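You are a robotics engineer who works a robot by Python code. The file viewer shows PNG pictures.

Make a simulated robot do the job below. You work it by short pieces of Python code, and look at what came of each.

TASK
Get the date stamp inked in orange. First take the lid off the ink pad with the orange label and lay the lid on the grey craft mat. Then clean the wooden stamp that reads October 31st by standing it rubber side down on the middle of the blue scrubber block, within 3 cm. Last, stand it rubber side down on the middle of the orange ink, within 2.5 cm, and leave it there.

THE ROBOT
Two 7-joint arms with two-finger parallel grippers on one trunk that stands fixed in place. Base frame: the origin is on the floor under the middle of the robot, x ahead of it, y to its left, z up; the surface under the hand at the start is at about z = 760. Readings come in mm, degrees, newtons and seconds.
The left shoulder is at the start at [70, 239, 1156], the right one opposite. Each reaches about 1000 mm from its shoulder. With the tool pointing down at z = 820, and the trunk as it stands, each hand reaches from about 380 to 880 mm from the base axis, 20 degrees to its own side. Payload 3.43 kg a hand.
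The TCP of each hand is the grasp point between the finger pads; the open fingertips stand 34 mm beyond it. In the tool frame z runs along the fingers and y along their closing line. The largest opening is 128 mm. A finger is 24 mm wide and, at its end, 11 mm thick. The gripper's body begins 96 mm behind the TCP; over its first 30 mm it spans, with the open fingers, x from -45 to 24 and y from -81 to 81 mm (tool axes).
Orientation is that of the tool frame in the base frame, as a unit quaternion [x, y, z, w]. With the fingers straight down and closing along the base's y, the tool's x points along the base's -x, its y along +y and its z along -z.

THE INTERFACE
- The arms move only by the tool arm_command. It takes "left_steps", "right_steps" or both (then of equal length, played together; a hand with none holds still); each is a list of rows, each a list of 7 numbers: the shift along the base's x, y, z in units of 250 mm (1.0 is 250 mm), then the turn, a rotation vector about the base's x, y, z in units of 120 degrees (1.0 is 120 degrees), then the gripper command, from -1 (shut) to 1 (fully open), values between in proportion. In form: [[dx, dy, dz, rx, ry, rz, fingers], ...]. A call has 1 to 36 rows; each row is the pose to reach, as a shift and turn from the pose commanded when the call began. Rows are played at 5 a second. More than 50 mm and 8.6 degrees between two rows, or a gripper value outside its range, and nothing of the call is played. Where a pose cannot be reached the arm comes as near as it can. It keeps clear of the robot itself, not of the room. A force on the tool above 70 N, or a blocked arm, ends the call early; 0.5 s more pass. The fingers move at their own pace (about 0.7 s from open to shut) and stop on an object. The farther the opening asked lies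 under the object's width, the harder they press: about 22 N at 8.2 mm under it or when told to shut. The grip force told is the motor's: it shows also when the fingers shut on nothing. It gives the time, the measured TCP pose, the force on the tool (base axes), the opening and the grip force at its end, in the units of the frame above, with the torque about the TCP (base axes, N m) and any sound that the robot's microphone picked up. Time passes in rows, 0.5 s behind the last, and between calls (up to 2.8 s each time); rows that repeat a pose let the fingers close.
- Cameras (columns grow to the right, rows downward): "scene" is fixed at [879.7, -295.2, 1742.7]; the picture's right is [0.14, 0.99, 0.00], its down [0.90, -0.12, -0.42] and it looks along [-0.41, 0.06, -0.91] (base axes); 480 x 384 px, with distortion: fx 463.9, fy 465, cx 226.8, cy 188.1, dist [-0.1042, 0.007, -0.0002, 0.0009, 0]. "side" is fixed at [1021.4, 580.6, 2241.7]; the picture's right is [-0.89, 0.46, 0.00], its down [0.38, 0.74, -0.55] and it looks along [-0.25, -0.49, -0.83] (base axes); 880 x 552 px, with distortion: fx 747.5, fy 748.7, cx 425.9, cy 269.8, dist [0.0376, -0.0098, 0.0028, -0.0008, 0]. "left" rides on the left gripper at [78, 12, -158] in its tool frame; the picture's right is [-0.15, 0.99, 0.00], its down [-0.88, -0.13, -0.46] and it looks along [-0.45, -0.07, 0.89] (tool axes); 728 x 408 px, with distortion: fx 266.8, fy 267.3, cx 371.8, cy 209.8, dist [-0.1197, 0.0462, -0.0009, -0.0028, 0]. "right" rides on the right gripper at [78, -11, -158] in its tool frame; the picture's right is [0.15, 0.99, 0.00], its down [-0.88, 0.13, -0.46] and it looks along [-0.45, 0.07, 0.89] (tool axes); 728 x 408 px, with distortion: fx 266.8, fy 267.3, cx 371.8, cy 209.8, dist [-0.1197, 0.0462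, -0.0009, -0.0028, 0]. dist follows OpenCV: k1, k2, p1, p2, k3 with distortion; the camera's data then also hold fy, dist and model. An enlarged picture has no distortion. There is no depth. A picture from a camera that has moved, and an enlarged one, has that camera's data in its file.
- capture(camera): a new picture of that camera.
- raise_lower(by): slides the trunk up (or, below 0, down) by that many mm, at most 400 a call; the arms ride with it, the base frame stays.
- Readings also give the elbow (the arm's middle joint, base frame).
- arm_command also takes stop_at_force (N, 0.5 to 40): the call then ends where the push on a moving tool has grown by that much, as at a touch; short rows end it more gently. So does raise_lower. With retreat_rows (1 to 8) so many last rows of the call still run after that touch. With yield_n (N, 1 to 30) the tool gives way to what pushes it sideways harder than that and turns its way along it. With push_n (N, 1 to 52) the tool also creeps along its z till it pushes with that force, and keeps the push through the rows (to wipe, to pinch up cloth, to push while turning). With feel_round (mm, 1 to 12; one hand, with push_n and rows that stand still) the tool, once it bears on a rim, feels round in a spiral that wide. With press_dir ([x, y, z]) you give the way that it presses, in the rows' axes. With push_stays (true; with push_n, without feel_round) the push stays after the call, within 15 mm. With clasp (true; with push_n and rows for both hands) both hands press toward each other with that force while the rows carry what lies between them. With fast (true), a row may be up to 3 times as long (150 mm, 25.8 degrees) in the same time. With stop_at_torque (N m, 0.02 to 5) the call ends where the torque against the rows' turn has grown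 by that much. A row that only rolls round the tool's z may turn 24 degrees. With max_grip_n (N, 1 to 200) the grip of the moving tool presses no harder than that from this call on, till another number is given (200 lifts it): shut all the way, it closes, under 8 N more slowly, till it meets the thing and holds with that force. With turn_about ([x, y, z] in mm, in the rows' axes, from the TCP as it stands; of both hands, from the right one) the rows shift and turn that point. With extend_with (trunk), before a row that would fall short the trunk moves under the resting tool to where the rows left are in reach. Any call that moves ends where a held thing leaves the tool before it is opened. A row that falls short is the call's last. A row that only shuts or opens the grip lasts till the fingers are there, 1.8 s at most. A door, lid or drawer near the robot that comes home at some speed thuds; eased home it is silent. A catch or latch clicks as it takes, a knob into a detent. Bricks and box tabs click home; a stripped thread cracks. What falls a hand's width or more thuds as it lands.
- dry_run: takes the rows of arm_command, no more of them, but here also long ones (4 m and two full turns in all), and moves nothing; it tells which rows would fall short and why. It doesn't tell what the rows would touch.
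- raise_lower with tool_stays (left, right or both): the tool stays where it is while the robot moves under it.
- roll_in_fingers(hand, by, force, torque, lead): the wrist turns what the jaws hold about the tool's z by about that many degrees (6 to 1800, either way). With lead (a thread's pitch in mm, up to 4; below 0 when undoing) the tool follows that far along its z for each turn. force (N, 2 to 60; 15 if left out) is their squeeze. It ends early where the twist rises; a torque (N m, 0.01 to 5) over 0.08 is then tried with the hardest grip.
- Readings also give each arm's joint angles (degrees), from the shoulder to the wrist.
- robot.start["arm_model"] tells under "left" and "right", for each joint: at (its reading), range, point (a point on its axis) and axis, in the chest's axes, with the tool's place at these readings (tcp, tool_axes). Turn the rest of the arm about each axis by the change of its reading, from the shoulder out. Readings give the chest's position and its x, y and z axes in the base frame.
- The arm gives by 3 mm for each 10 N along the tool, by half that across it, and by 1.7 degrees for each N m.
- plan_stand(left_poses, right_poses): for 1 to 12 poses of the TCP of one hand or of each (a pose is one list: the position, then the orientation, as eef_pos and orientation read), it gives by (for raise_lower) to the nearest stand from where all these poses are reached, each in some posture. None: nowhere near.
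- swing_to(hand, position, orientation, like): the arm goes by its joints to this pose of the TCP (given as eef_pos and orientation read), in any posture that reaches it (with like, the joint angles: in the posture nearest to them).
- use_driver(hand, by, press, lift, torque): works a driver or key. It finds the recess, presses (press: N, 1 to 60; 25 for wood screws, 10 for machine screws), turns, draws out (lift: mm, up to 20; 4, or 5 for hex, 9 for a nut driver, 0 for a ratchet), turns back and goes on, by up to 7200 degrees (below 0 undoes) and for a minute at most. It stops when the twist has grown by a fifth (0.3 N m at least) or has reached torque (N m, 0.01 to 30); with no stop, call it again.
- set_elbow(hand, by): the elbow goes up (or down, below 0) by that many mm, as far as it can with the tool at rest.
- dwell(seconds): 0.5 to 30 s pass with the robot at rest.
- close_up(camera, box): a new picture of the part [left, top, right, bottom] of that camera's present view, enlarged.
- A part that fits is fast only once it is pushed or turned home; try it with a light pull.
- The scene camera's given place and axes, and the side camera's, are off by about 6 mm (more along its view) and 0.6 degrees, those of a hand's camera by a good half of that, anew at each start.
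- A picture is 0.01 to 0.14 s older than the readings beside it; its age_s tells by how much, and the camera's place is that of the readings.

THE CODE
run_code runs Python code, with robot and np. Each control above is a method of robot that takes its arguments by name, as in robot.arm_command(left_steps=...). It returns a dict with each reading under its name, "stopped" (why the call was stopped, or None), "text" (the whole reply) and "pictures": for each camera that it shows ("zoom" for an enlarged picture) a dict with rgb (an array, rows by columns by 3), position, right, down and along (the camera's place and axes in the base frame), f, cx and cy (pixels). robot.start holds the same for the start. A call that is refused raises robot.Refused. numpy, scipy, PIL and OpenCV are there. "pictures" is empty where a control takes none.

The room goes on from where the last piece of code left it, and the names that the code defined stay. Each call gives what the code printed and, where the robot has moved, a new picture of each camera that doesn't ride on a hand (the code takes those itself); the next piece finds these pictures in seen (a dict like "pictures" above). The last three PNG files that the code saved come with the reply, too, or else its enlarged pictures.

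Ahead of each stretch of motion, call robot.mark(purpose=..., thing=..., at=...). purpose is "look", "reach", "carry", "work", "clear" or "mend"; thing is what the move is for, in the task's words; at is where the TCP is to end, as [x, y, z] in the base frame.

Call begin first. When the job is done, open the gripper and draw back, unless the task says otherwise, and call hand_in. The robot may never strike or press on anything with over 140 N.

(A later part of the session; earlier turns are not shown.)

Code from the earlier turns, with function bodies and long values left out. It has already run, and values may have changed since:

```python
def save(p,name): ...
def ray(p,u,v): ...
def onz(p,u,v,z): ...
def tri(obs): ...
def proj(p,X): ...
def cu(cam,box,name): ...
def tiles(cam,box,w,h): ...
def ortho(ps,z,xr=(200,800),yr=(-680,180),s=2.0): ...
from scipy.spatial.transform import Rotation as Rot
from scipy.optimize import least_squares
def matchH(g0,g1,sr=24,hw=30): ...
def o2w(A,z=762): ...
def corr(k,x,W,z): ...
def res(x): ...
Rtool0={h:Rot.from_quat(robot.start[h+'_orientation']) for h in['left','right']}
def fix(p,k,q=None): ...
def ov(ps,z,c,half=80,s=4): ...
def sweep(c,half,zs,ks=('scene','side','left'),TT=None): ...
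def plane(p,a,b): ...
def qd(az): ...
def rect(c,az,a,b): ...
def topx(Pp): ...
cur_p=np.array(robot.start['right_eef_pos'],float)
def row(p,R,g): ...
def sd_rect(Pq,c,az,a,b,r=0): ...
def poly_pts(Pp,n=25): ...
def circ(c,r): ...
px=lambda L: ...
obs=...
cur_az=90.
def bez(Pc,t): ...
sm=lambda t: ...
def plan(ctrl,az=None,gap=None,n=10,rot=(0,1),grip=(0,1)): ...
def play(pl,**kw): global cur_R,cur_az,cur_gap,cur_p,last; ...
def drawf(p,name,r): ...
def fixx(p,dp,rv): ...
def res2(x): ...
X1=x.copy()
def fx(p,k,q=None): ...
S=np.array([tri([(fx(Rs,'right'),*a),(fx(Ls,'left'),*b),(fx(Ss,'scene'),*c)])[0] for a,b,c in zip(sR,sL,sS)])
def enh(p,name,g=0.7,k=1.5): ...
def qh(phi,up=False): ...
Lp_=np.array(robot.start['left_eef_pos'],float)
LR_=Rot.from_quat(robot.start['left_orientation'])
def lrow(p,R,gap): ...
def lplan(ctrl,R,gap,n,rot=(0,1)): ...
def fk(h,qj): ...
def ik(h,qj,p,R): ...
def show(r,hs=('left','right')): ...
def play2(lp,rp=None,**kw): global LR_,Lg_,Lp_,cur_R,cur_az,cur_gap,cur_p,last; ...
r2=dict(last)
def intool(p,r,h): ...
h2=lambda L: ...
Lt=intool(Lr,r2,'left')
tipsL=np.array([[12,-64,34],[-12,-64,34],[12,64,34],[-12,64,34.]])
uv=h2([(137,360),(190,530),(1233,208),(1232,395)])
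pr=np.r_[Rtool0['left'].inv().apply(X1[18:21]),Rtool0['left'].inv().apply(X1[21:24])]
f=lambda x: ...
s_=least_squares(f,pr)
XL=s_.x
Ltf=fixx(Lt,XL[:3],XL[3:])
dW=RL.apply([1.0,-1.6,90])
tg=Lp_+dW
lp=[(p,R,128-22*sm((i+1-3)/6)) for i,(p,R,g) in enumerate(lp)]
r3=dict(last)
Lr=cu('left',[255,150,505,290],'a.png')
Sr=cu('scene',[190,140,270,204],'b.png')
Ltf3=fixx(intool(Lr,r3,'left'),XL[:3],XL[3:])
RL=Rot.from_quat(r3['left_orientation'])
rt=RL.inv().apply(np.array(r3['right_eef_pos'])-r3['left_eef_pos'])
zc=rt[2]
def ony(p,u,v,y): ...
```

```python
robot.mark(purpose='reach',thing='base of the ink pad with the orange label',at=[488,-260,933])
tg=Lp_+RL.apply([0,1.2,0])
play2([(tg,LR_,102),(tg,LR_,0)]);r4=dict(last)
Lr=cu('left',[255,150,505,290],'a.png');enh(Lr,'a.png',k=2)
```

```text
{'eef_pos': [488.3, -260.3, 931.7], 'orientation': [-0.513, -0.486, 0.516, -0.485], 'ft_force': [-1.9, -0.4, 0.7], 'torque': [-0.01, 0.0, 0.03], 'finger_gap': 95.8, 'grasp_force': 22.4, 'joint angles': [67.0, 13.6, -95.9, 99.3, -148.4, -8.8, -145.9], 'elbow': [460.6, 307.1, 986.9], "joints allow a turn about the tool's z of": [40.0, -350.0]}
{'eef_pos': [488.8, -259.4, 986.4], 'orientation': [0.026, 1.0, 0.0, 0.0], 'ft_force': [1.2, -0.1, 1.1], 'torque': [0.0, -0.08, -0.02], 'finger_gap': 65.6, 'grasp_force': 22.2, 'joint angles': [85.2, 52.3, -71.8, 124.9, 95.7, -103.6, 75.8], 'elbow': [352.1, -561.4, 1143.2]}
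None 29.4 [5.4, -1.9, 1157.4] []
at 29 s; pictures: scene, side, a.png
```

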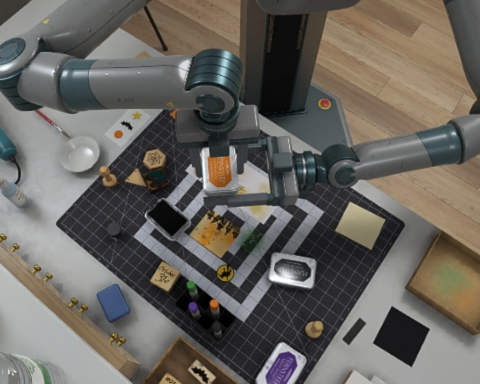

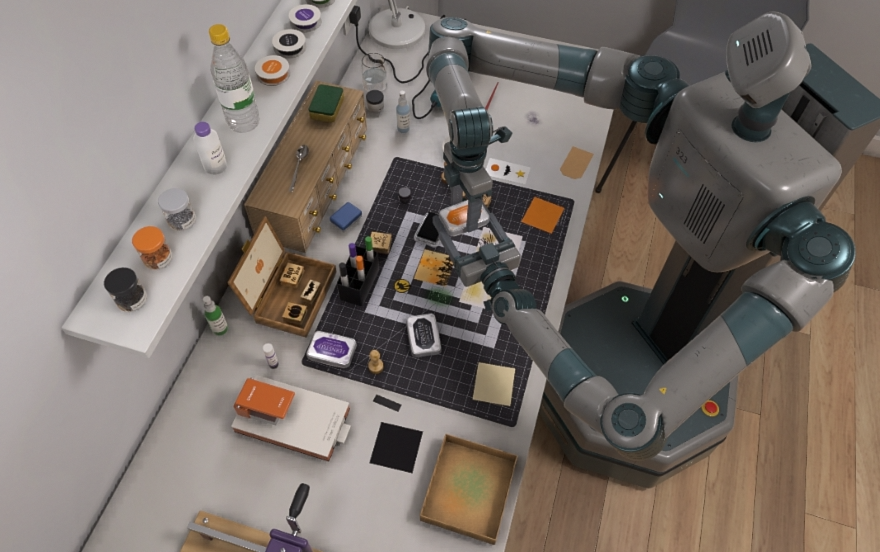

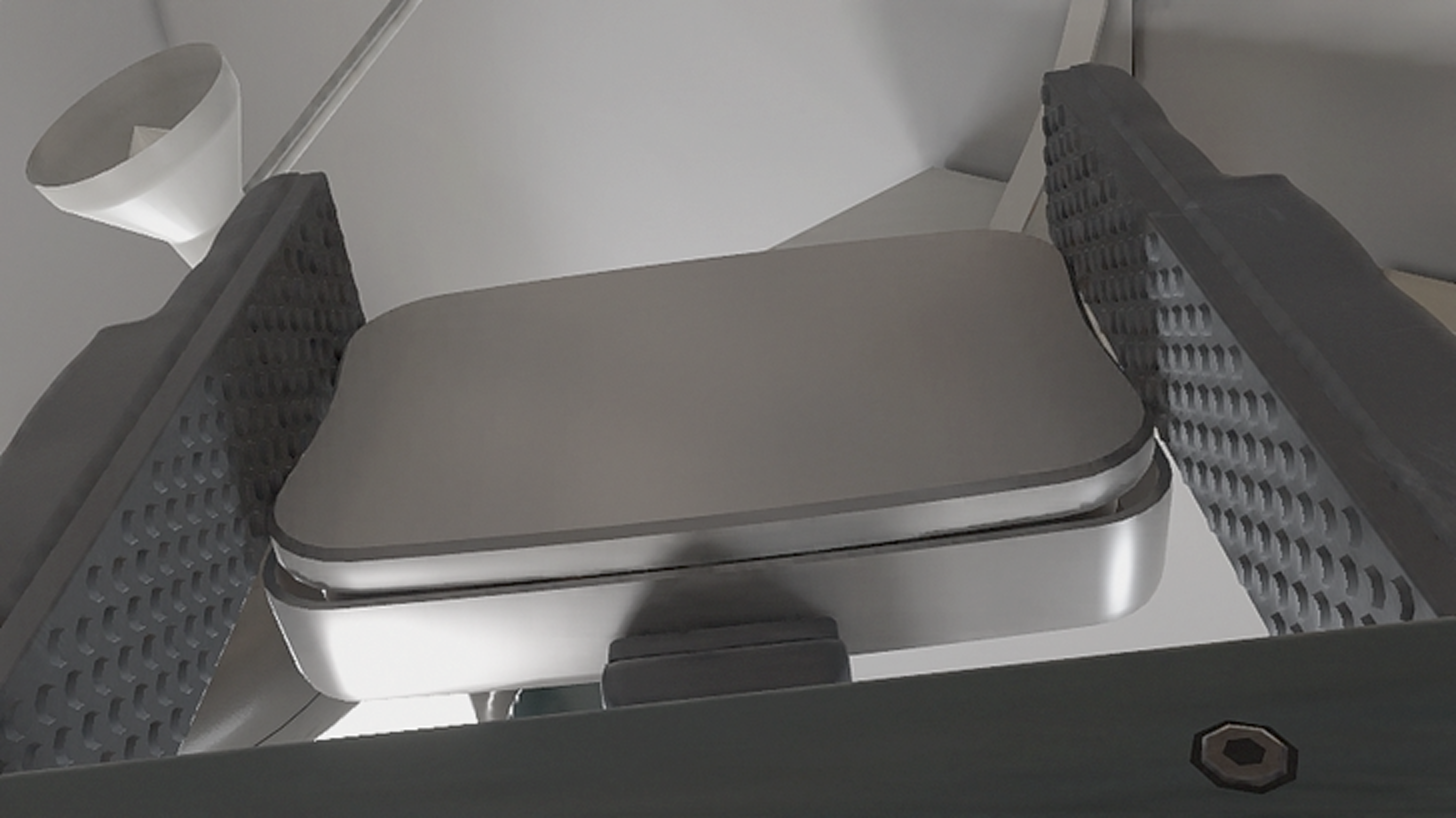

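```python
robot.mark(purpose='work',thing='lid of the ink pad with the orange label',at=[489,-259,1010])
pm=cur_p.copy()
play([(pm+[0,0,dz],cur_az,0) for dz in(1.5,3.5,6,9,12,16,20,24)],stop_at_force=22)
Lr=cu('left',[255,150,505,290],'a.png');enh(Lr,'a.png',k=1.5)
Dr=cu('side',[420,185,520,255],'b.png');enh(Dr,'b.png',k=1.2)
```

```text
{'eef_pos': [488.0, -260.5, 931.8], 'orientation': [-0.513, -0.485, 0.517, -0.484], 'ft_force': [0.6, 0.3, 0.0], 'torque': [-0.01, -0.02, -0.02], 'finger_gap': 95.8, 'grasp_force': 21.8, 'joint angles': [67.0, 13.6, -95.9, 99.3, -148.5, -8.8, -146.0], 'elbow': [457.7, 306.1, 989.5]}
{'eef_pos': [489.6, -259.1, 1010.6], 'orientation': [0.026, 1.0, 0.0, -0.001], 'ft_force': [-0.1, -0.1, 0.0], 'torque': [0.0, -0.01, -0.01], 'finger_gap': 65.6, 'grasp_force': 22.1, 'joint angles': [90.7, 52.5, -74.7, 123.9, 99.1, -103.0, 75.5], 'elbow': [354.9, -559.9, 1166.8], "joints allow a turn about the tool's z of": [100.0, -240.0]}
None 31.5 [4.1, -2.2, 1155.7] ['heard: pop']
at 31 s; pictures: scene, side, a.png, b.png
```

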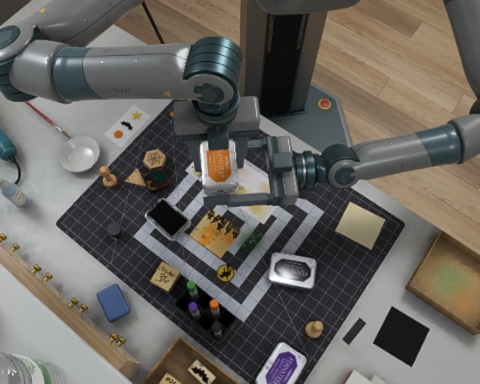

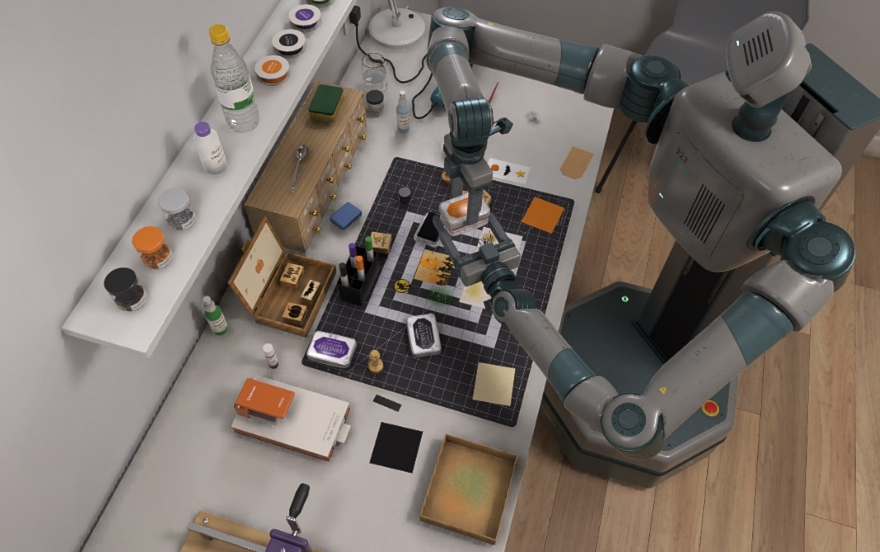

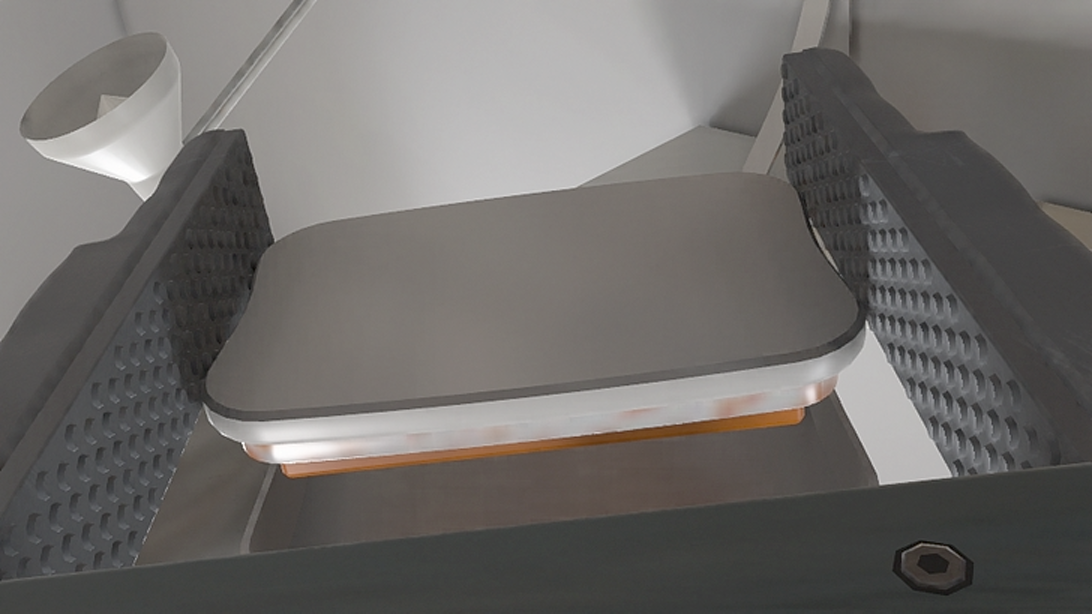

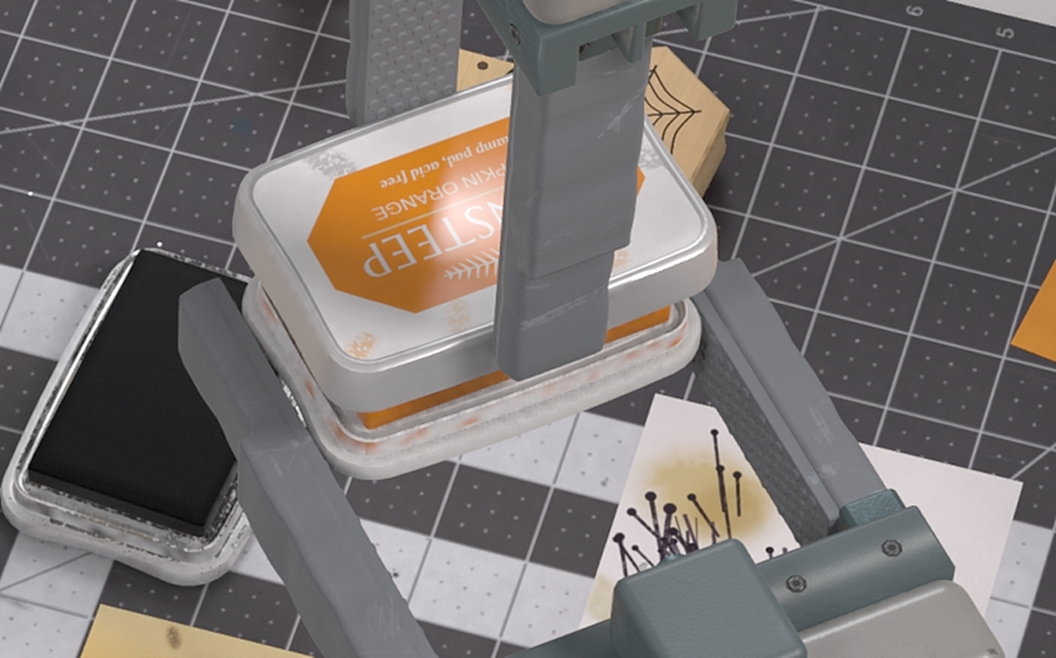

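```python
obs2=obs+[4.1,2.3]
best=[]
for cx in np.arange(560,585,1.):
  for cy in np.arange(-462,-438,1.):
    for az in(35,40,45,50,55,60):
        Rr=rect((cx,cy),az,57,89);edge=782.3-5-((Rr[:,0]-Rr[:,1])/2**.5).max()
        a=sd_rect(obs2,(cx,cy),az,67,99,9).min();b=sd_rect(obs2,(cx,cy),az,97,24).min()
        best.append((min(a,b+2,edge),cx,cy,az,a,b,edge))
best=np.array(sorted(best,reverse=True));print(best[:6])
_,cx,cy,az=best[0][:4]
robot.mark(purpose='carry',thing='lid of the ink pad with the orange label',at=[float(cx),float(cy),804])
pl=plan([cur_p+[25,-150,12],[cx,cy,1010],[cx,cy,840]],az=az,n=15,rot=(0.2,0.9))
print(np.array([p for p,a,g in pl]))
play(pl);q=last['right_orientation']
R6=fx(cu('right',[200,50,560,280],'a.png'),'right',q)
```

```text
[[  10.14  573.   -449.     45.     13.93    8.29   10.14]
 [  10.05  572.   -448.     45.     12.52    8.05   11.55]
 [   9.97  571.   -447.     45.     11.11    7.97   12.97]
 [   9.94  572.   -447.     50.     10.06    8.13    9.94]
 [   9.89  572.   -449.     45.     13.25    7.89   10.84]
 [   9.89  571.   -448.     45.     11.84    7.89   12.26]]
[[ 490.7  -264.14 1008.33]
 [ 492.82 -275.75 1009.2 ]
 [ 496.53 -293.63 1010.37]
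 [ 502.15 -316.51 1011.36]
 [ 510.11 -343.03 1011.28]
 [ 520.85 -371.53 1008.37]
 [ 534.31 -399.48  999.4 ]
 [ 548.53 -422.3   980.69]
 [ 559.67 -436.39  953.92]
 [ 566.57 -443.56  925.01]
 [ 570.33 -446.92  897.79]
 [ 572.13 -448.36  874.32]
 [ 572.82 -448.87  856.05]
 [ 572.99 -448.99  844.21]
 [ 573.   -449.    840.  ]]
{'eef_pos': [488.1, -260.5, 931.8], 'orientation': [-0.512, -0.486, 0.516, -0.485], 'ft_force': [0.5, 0.1, 0.0], 'torque': [0.0, -0.01, 0.02], 'finger_gap': 95.8, 'grasp_force': 21.4, 'joint angles': [67.1, 13.7, -95.8, 99.5, -148.4, -8.6, -145.9], 'elbow': [458.8, 311.8, 987.3]}
{'eef_pos': [571.3, -448.8, 841.7], 'orientation': [0.384, 0.923, -0.002, -0.001], 'ft_force': [0.1, 0.0, -0.4], 'torque': [0.0, 0.02, 0.01], 'finger_gap': 65.6, 'grasp_force': 21.9, 'joint angles': [74.7, 64.9, -80.5, 100.6, 82.6, -86.9, 80.5], 'elbow': [274.3, -615.0, 1103.9], "joints allow a turn about the tool's z of": [90.0, -250.0]}
None 34.9 [4.3, -1.4, 1154.5] []
at 35 s; pictures: scene, side, a.png
```

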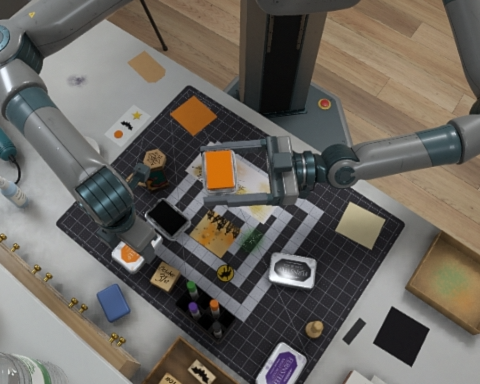

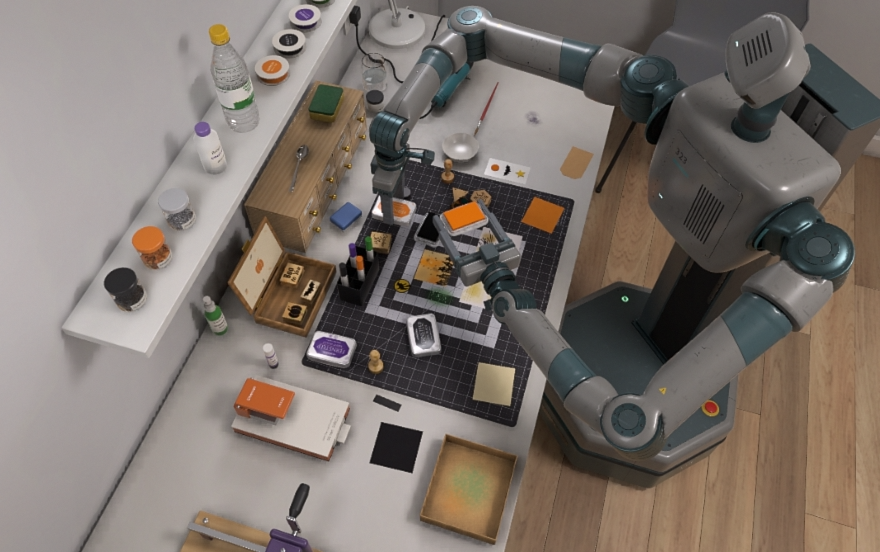

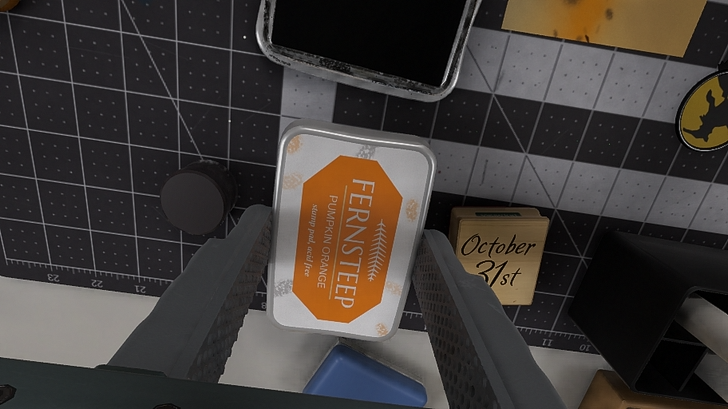

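```python
t=np.array(last['right_eef_pos']);Rq=Rot.from_quat(q)
print('jar',onz(R6,193,202,791.7),Rq.inv().apply(onz(R6,193,202,791.7)-t))
for a in[(459,218),(549,217),(532,305)]: print('stamp',onz(R6,*a,786.3),Rq.inv().apply(onz(R6,*a,786.3)-t))
print(S)
for a in[(275,62),(350,88),(430,102)]: print('pad',Rq.inv().apply(onz(R6,*a,766)-t))
Sr=fx(cu('scene',[185,138,265,202],'a.png'),'scene');enh(Sr,'a.png',g=1,k=2)
Dr=fx(cu('side',[425,195,505,245],'b.png'),'side')
Lr=cu('left',[255,150,505,290],'c.png');enh(Lr,'c.png',k=2);r5=dict(last)
```

```text
jar [ 518.77 -496.87  791.7 ] [  2.92 -70.93  50.32]
stamp [ 602.73 -399.59  786.3 ] [12.74 57.23 55.15]
stamp [ 628.5  -363.85  786.3 ] [ 19.92 100.7   54.96]
stamp [ 669.1  -392.54  786.3 ] [-29.05 109.27  54.9 ]
[[ 602.45 -398.7   786.66]
 [ 628.85 -363.49  785.89]
 [ 668.35 -391.9   785.58]
 [ 641.52 -427.35  786.25]]
pad [ 67.24 -40.68  75.9 ]
pad [61.53 -4.56 75.74]
pad [61.19 34.42 75.57]
at 35 s; pictures: a.png, b.png, c.png
```

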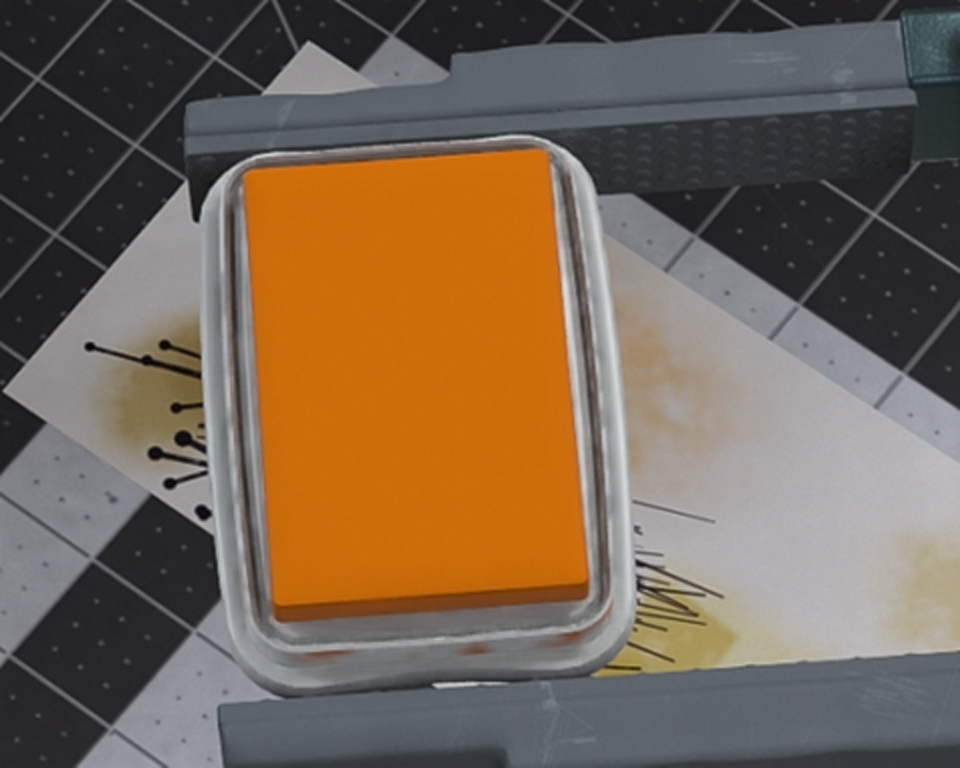

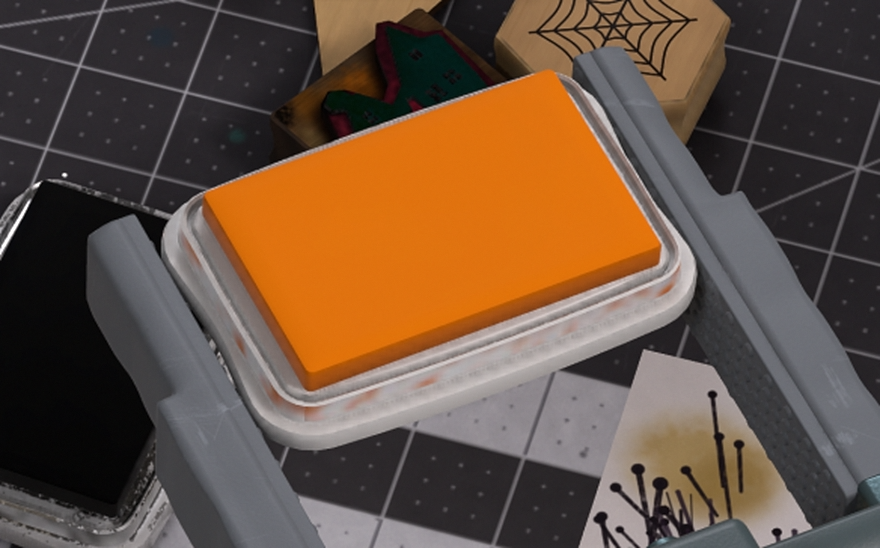

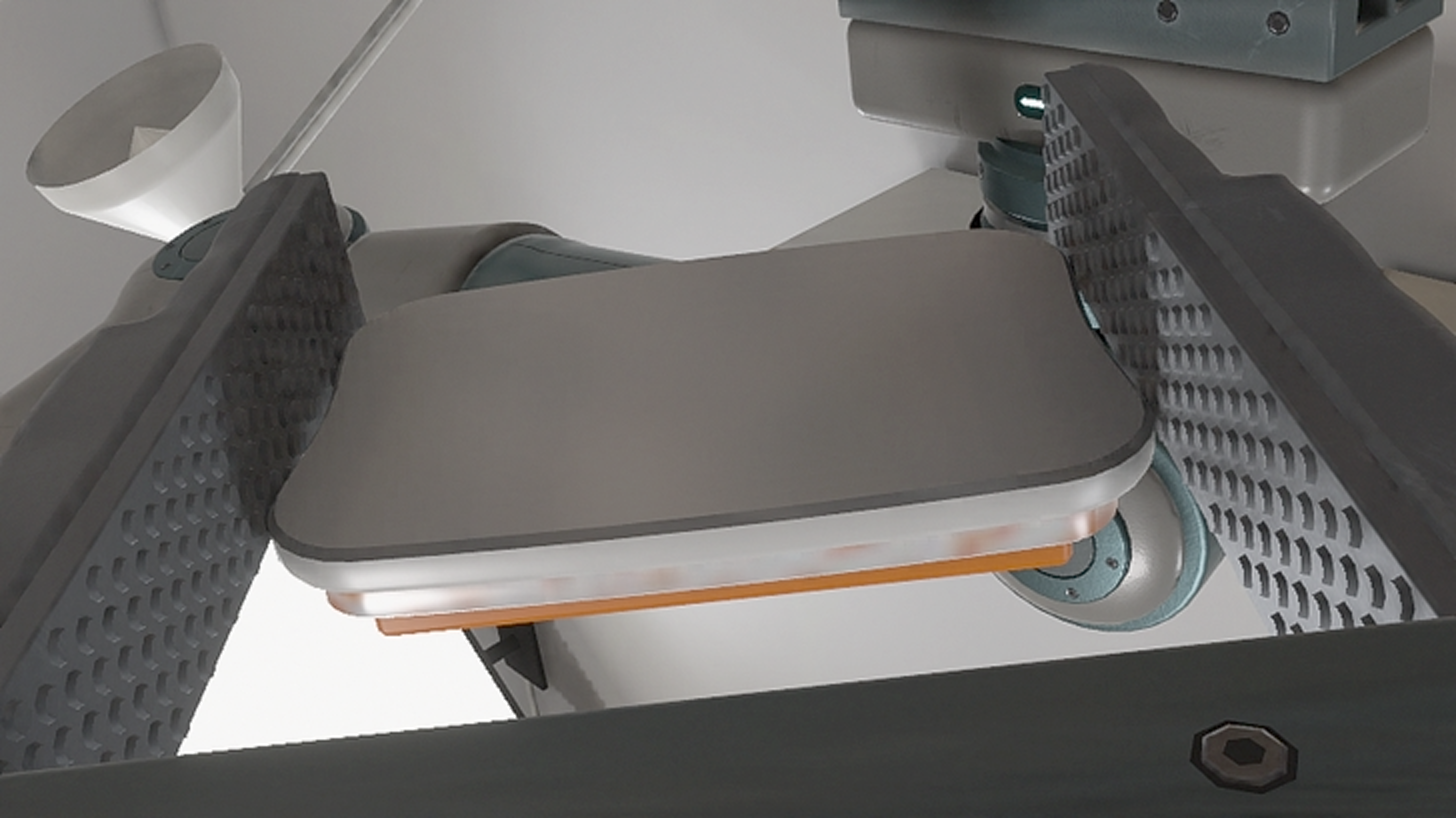

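```python
robot.mark(purpose='carry',thing='lid of the ink pad with the orange label',at=[572,-449,804])
ph=cur_p.copy()
play([(np.array([ph[0]+0.6,ph[1],z]),cur_az,0) for z in(836,830,823,816,810,806,803.5,802.2)],stop_at_force=5)
q=last['right_orientation']
R6=fx(cu('right',[200,50,560,280],'a.png'),'right',q)
D6=fx(cu('side',[355,185,445,255],'b.png'),'side')
```

```text
{'eef_pos': [488.0, -260.5, 931.8], 'orientation': [-0.512, -0.486, 0.516, -0.485], 'ft_force': [-1.2, 0.1, 0.1], 'torque': [-0.03, 0.0, 0.0], 'finger_gap': 95.8, 'grasp_force': 22.2, 'joint angles': [67.0, 13.6, -95.9, 99.4, -148.4, -8.7, -145.9], 'elbow': [457.2, 307.2, 991.8]}
{'eef_pos': [573.6, -449.9, 804.2], 'orientation': [0.384, 0.923, -0.002, -0.001], 'ft_force': [-0.6, 0.2, 0.4], 'torque': [0.04, 0.01, 0.01], 'finger_gap': 65.6, 'grasp_force': 22.1, 'joint angles': [71.9, 64.0, -82.5, 98.7, 80.6, -82.5, 79.8], 'elbow': [277.2, -612.6, 1092.6], "joints allow a turn about the tool's z of": [90.0, -250.0]}
None 37.5 [5.2, -1.5, 1154.8] []
at 38 s; pictures: scene, side, a.png, b.png
```

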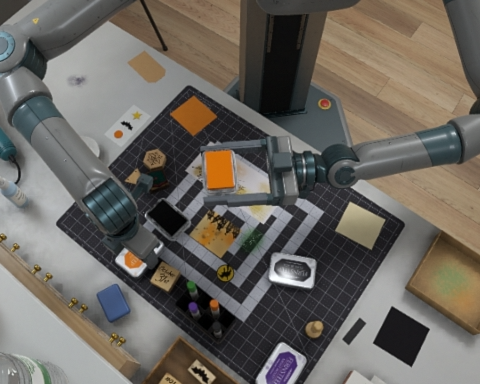

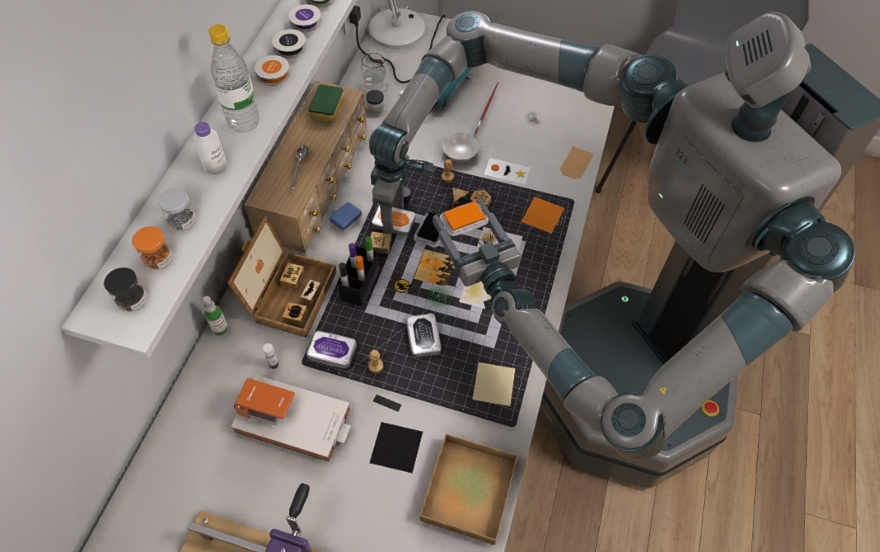

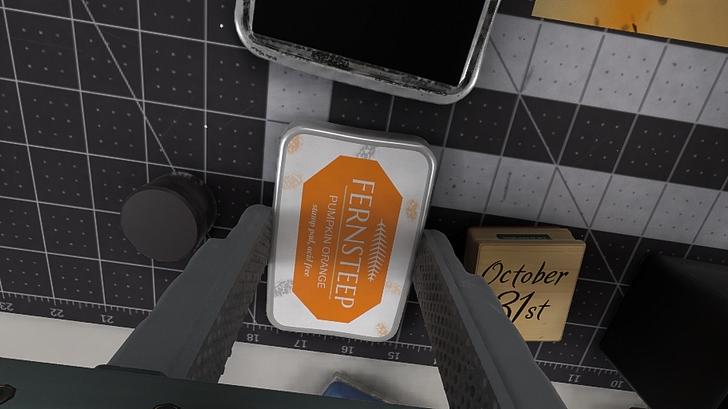

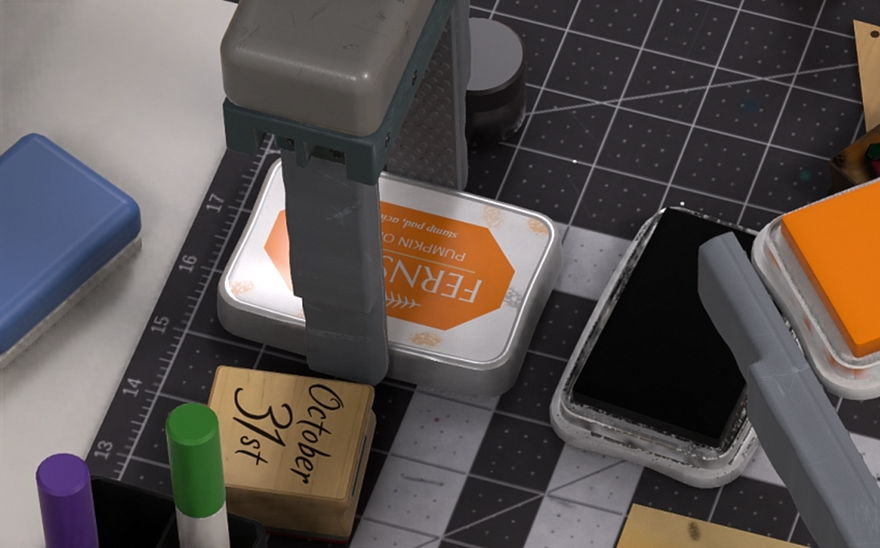

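```python
robot.mark(purpose='clear',thing='lid of the ink pad with the orange label',at=[574,-450,804])
play([(cur_p+[0,0,-0.5],cur_az,0),(cur_p+[0,0,-0.5],cur_az,74)])
c0=cur_p.copy()
pl=plan([c0+[0,0,150],c0+[0,10,250],[505,-295,1030],[489.6,-260.5,1045],[489.6,-260.5,1020],[489.6,-260.5,971.3]],az=87,gap=86,n=20,rot=(0.25,0.75),grip=(0.25,0.5))
print(np.array([list(p)+[a,g] for p,a,g in pl]))
print(robot.dry_run(right_steps=[row(p,qd(a),g/64-1) for p,a,g in pl])['text'])
```

```text
{'eef_pos': [488.1, -260.6, 931.8], 'orientation': [-0.512, -0.486, 0.517, -0.485], 'ft_force': [0.9, 0.3, 0.9], 'torque': [0.03, -0.01, -0.02], 'finger_gap': 95.8, 'grasp_force': 22.1, 'joint angles': [67.1, 13.6, -95.9, 99.4, -148.4, -8.7, -145.9], 'elbow': [457.2, 307.2, 991.8]}
{'eef_pos': [572.6, -449.0, 803.4], 'orientation': [0.384, 0.923, -0.001, -0.001], 'ft_force': [-0.7, 0.0, 0.2], 'torque': [0.0, 0.02, -0.04], 'finger_gap': 73.6, 'grasp_force': 0.0, 'joint angles': [71.8, 64.1, -82.5, 98.8, 80.6, -82.5, 79.9], 'elbow': [277.7, -611.3, 1089.7], "joints allow a turn about the tool's z of": [90.0, -250.0]}
None 38.2 [5.2, -1.6, 1154.8] []
[[ 573.6  -449.    804.66   45.     74.  ]
 [ 573.6  -448.97  813.11   45.     74.  ]
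 [ 573.57 -448.83  826.46   45.     74.  ]
 [ 573.45 -448.37  844.09   45.     74.  ]
 [ 573.08 -447.21  865.35   45.     74.  ]
 [ 572.19 -444.71  889.56   46.18   76.4 ]
 [ 570.33 -439.91  915.85   49.37   78.8 ]
 [ 566.88 -431.51  942.98   54.07   81.2 ]
 [ 561.21 -418.21  969.04   59.78   83.6 ]
 [ 553.04 -399.58  991.63   66.     86.  ]
 [ 542.84 -376.75 1008.94   72.22   86.  ]
 [ 531.52 -351.77 1020.64   77.93   86.  ]
 [ 519.96 -326.46 1027.28   82.63   86.  ]
 [ 508.8  -302.2  1029.23   85.82   86.  ]
 [ 498.76 -280.42 1025.59   87.     86.  ]
 [ 491.85 -265.43 1012.9    87.     86.  ]
 [ 489.9  -261.16  996.04   87.     86.  ]
 [ 489.62 -260.55  982.71   87.     86.  ]
 [ 489.6  -260.5   974.26   87.     86.  ]
 [ 489.6  -260.5   971.3    87.     86.  ]]
every row is in reach
at 38 s; pictures: scene, side
```

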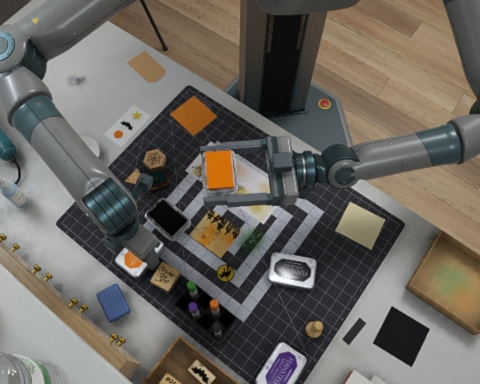

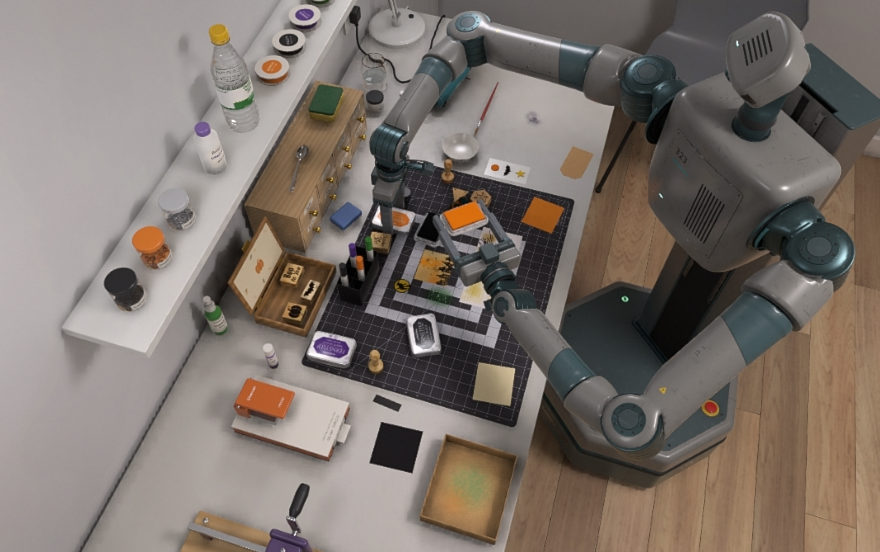

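```python
robot.mark(purpose='reach',thing='ink pad with the orange label',at=[488,-260,973])
play(pl);r6=dict(last);q=last['right_orientation']
Lr=cu('left',[255,150,505,290],'a.png');enh(Lr,'a.png',k=2)
R7=fx(cu('right',[230,90,520,280],'b.png'),'right',q)
```

```text
{'eef_pos': [488.0, -260.5, 931.9], 'orientation': [-0.513, -0.485, 0.516, -0.484], 'ft_force': [-0.7, -0.3, 0.8], 'torque': [0.01, -0.01, 0.01], 'finger_gap': 95.8, 'grasp_force': 21.7, 'joint angles': [67.1, 13.6, -95.9, 99.4, -148.4, -8.7, -145.9], 'elbow': [457.5, 307.0, 988.8]}
{'eef_pos': [488.0, -260.3, 974.1], 'orientation': [0.028, 1.0, 0.0, 0.001], 'ft_force': [-0.5, -0.1, -0.1], 'torque': [-0.03, -0.03, -0.04], 'finger_gap': 85.7, 'grasp_force': 0.0, 'joint angles': [90.1, 53.7, -80.0, 125.3, 95.5, -98.2, 75.1], 'elbow': [347.6, -564.5, 1159.8], "joints allow a turn about the tool's z of": [90.0, -240.0]}
None 42.6 [5.3, -1.1, 1154.6] []
at 43 s; pictures: scene, side, a.png, b.png
```

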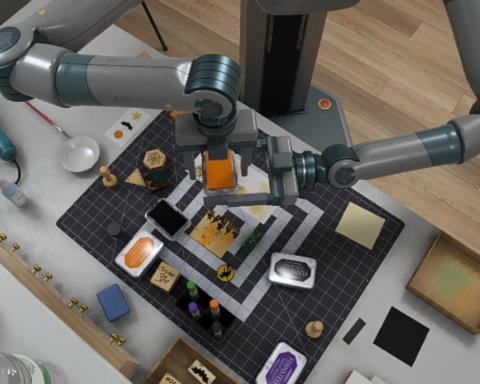

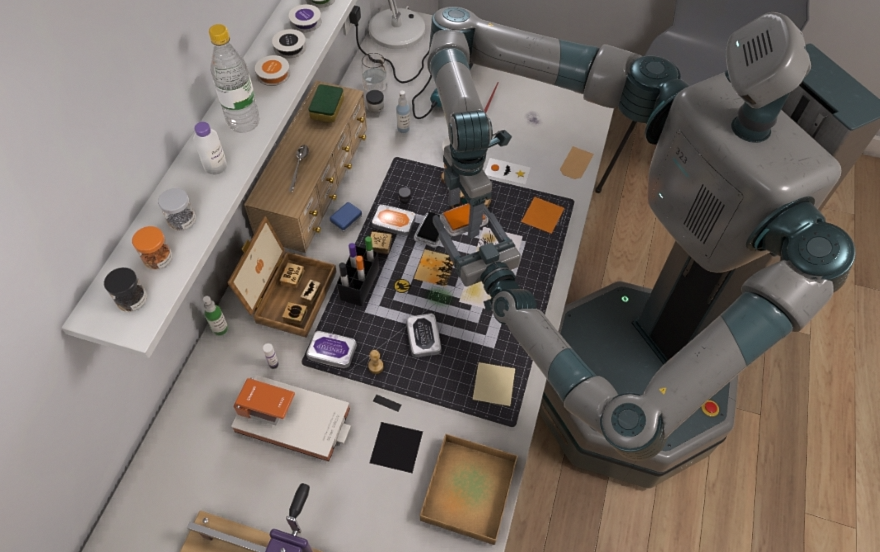

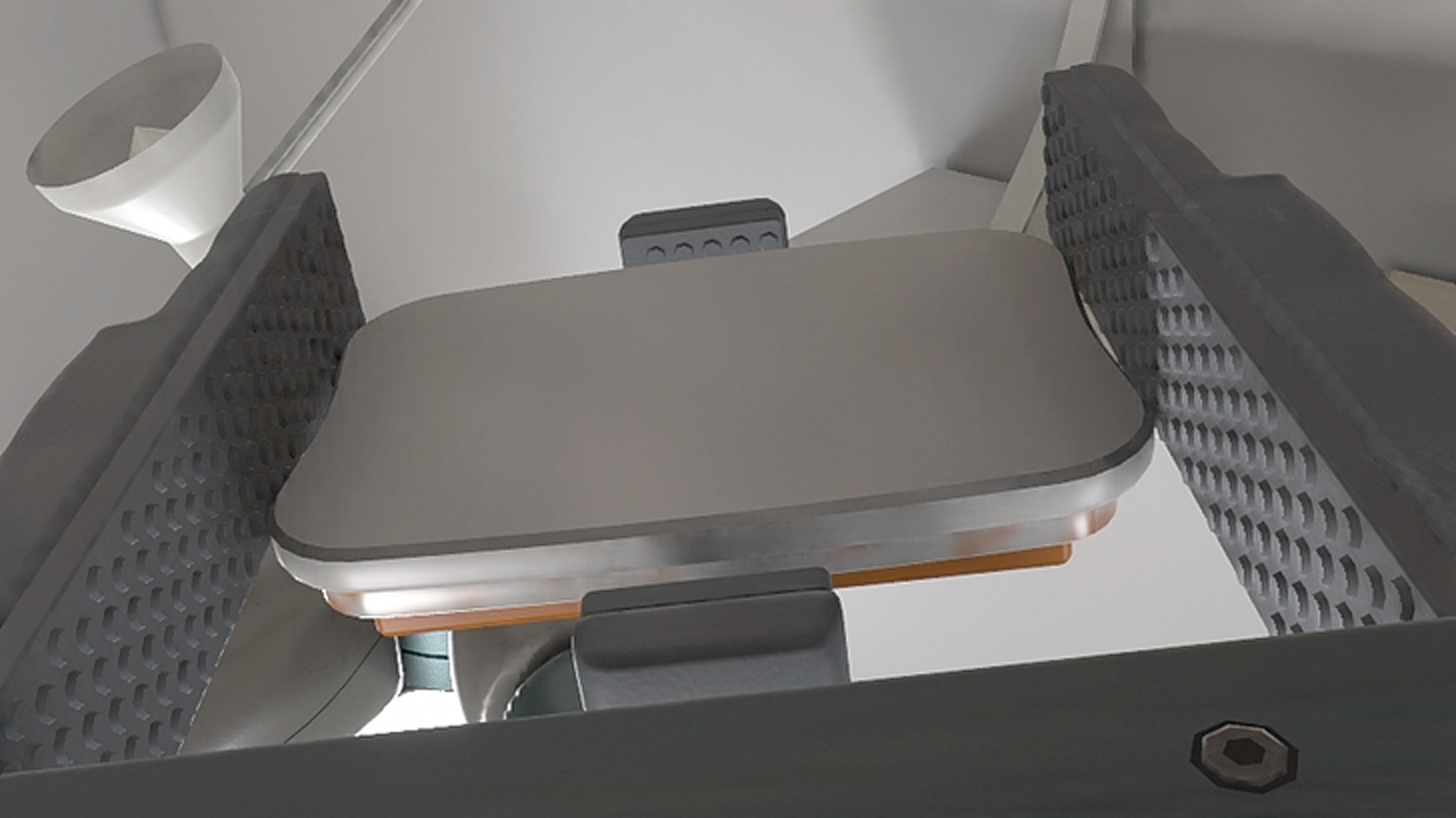

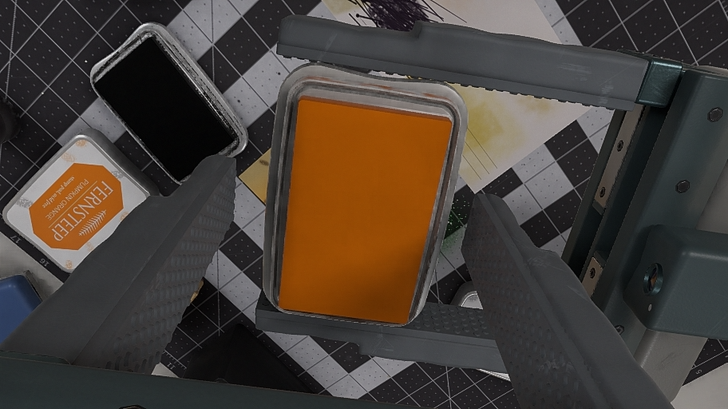

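```python
Ltf6=fixx(intool(Lr,r6,'left'),XL[:3],XL[3:])
RL=Rot.from_quat(r6['left_orientation']);rt=RL.inv().apply(np.array(r6['right_eef_pos'])-r6['left_eef_pos']);print('right tcp in left tool',rt)
for zc in(0,1,2):
    print(zc,[onz(Ltf6,*a,zc-42.9) for a in h2([(585,592),(828,567)])],[onz(Ltf6,*a,zc+42.9) for a in h2([(622,238),(785,219)])])
print('bottom',[onz(Ltf6,*a,-31.5) for a in h2([(380,548),(710,514),(1050,472)])],[onz(Ltf6,*a,31.5) for a in h2([(460,293),(720,257),(960,231)])])
Rt=intool(R7,r6,'right');Qi=np.array([onz(Rt,*a,34+1.5-16) for a in[(299,100),(451,120),(408,313),(279,303)]]);print(Qi,Qi.mean(0))
print([tri([(Sr,*a),(Dr,*b)]) for a,b in zip(h2([(244,171),(547,150),(587,580),(274,604)]),[(552,70),(661,243),(310,373),(203,194)])])
```

```text
right tcp in left tool [-42.2   -0.18  -0.11]
0 [array([-10.09, -10.26, -42.9 ]), array([-10.43,  12.8 , -42.9 ])] [array([ -9.96, -10.17,  42.9 ]), array([-10.37,  13.66,  42.9 ])]
1 [array([-10.81, -10.44, -41.9 ]), array([-11.15,  12.81, -41.9 ])] [array([-10.37, -10.28,  43.9 ]), array([-10.78,  13.67,  43.9 ])]
2 [array([-11.52, -10.63, -40.9 ]), array([-11.86,  12.82, -40.9 ])] [array([-10.78, -10.39,  44.9 ]), array([-11.19,  13.68,  44.9 ])]
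bottom [array([ -9.89, -32.28, -31.5 ]), array([-10.49,   1.78, -31.5 ]), array([-10.28,  35.86, -31.5 ])] [array([-10.31, -32.77,  31.5 ]), array([-10.01,   4.01,  31.5 ]), array([-10.81,  37.03,  31.5 ])]
[[ 36.78 -21.22  19.5 ]
 [ 37.91  27.08  19.5 ]
 [-35.26  27.73  19.5 ]
 [-38.32 -20.81  19.5 ]] [ 0.28  3.19 19.5 ]
[(array([ 448.31, -280.73,  954.25]), [0.1, 0.1]), (array([ 451.47, -232.19,  955.29]), [0.4, 0.4]), (array([ 527.63, -236.37,  954.94]), [0.1, 0.1]), (array([ 525.17, -284.84,  954.91]), [0.1, 0.1])]
at 43 s; pictures: none, as the robot has not moved
```

```python
print(intool(Lr,r6,'left')['position'],XL, Rt['position'])
robot.mark(purpose='reach',thing='ink pad with the orange label',at=[488,-258,973])
tg=cur_p+[0.2,2.0,-0.6]
play([(tg,cur_az,76),(tg,cur_az,0)]);r7=dict(last);q=last['right_orientation']
Lr=cu('left',[255,150,505,290],'a.png');enh(Lr,'a.png',k=2)
R7=fx(cu('right',[230,90,520,280],'b.png'),'right',q)
```

```text
[  75.71   12.16 -159.56] [-3.   -0.65  0.9   0.52  0.16 -0.06] [  72.48   -8.43 -154.5 ]
{'eef_pos': [488.2, -260.1, 931.7], 'orientation': [-0.513, -0.485, 0.516, -0.485], 'ft_force': [0.3, 1.0, 0.5], 'torque': [-0.02, -0.01, 0.02], 'finger_gap': 95.8, 'grasp_force': 21.6, 'joint angles': [67.0, 13.6, -95.9, 99.4, -148.4, -8.8, -145.9], 'elbow': [459.8, 308.9, 988.2]}
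{'eef_pos': [488.9, -258.9, 973.8], 'orientation': [0.028, 1.0, 0.001, 0.0], 'ft_force': [-0.7, -1.2, 0.3], 'torque': [-0.05, -0.04, 0.01], 'finger_gap': 63.5, 'grasp_force': 22.2, 'joint angles': [90.0, 53.4, -80.0, 125.2, 95.5, -98.2, 75.3], 'elbow': [352.5, -564.8, 1160.9], "joints allow a turn about the tool's z of": [90.0, -240.0]}
None 43.6 [5.3, -1.1, 1154.6] []
at 44 s; pictures: scene, side, a.png, b.png
```

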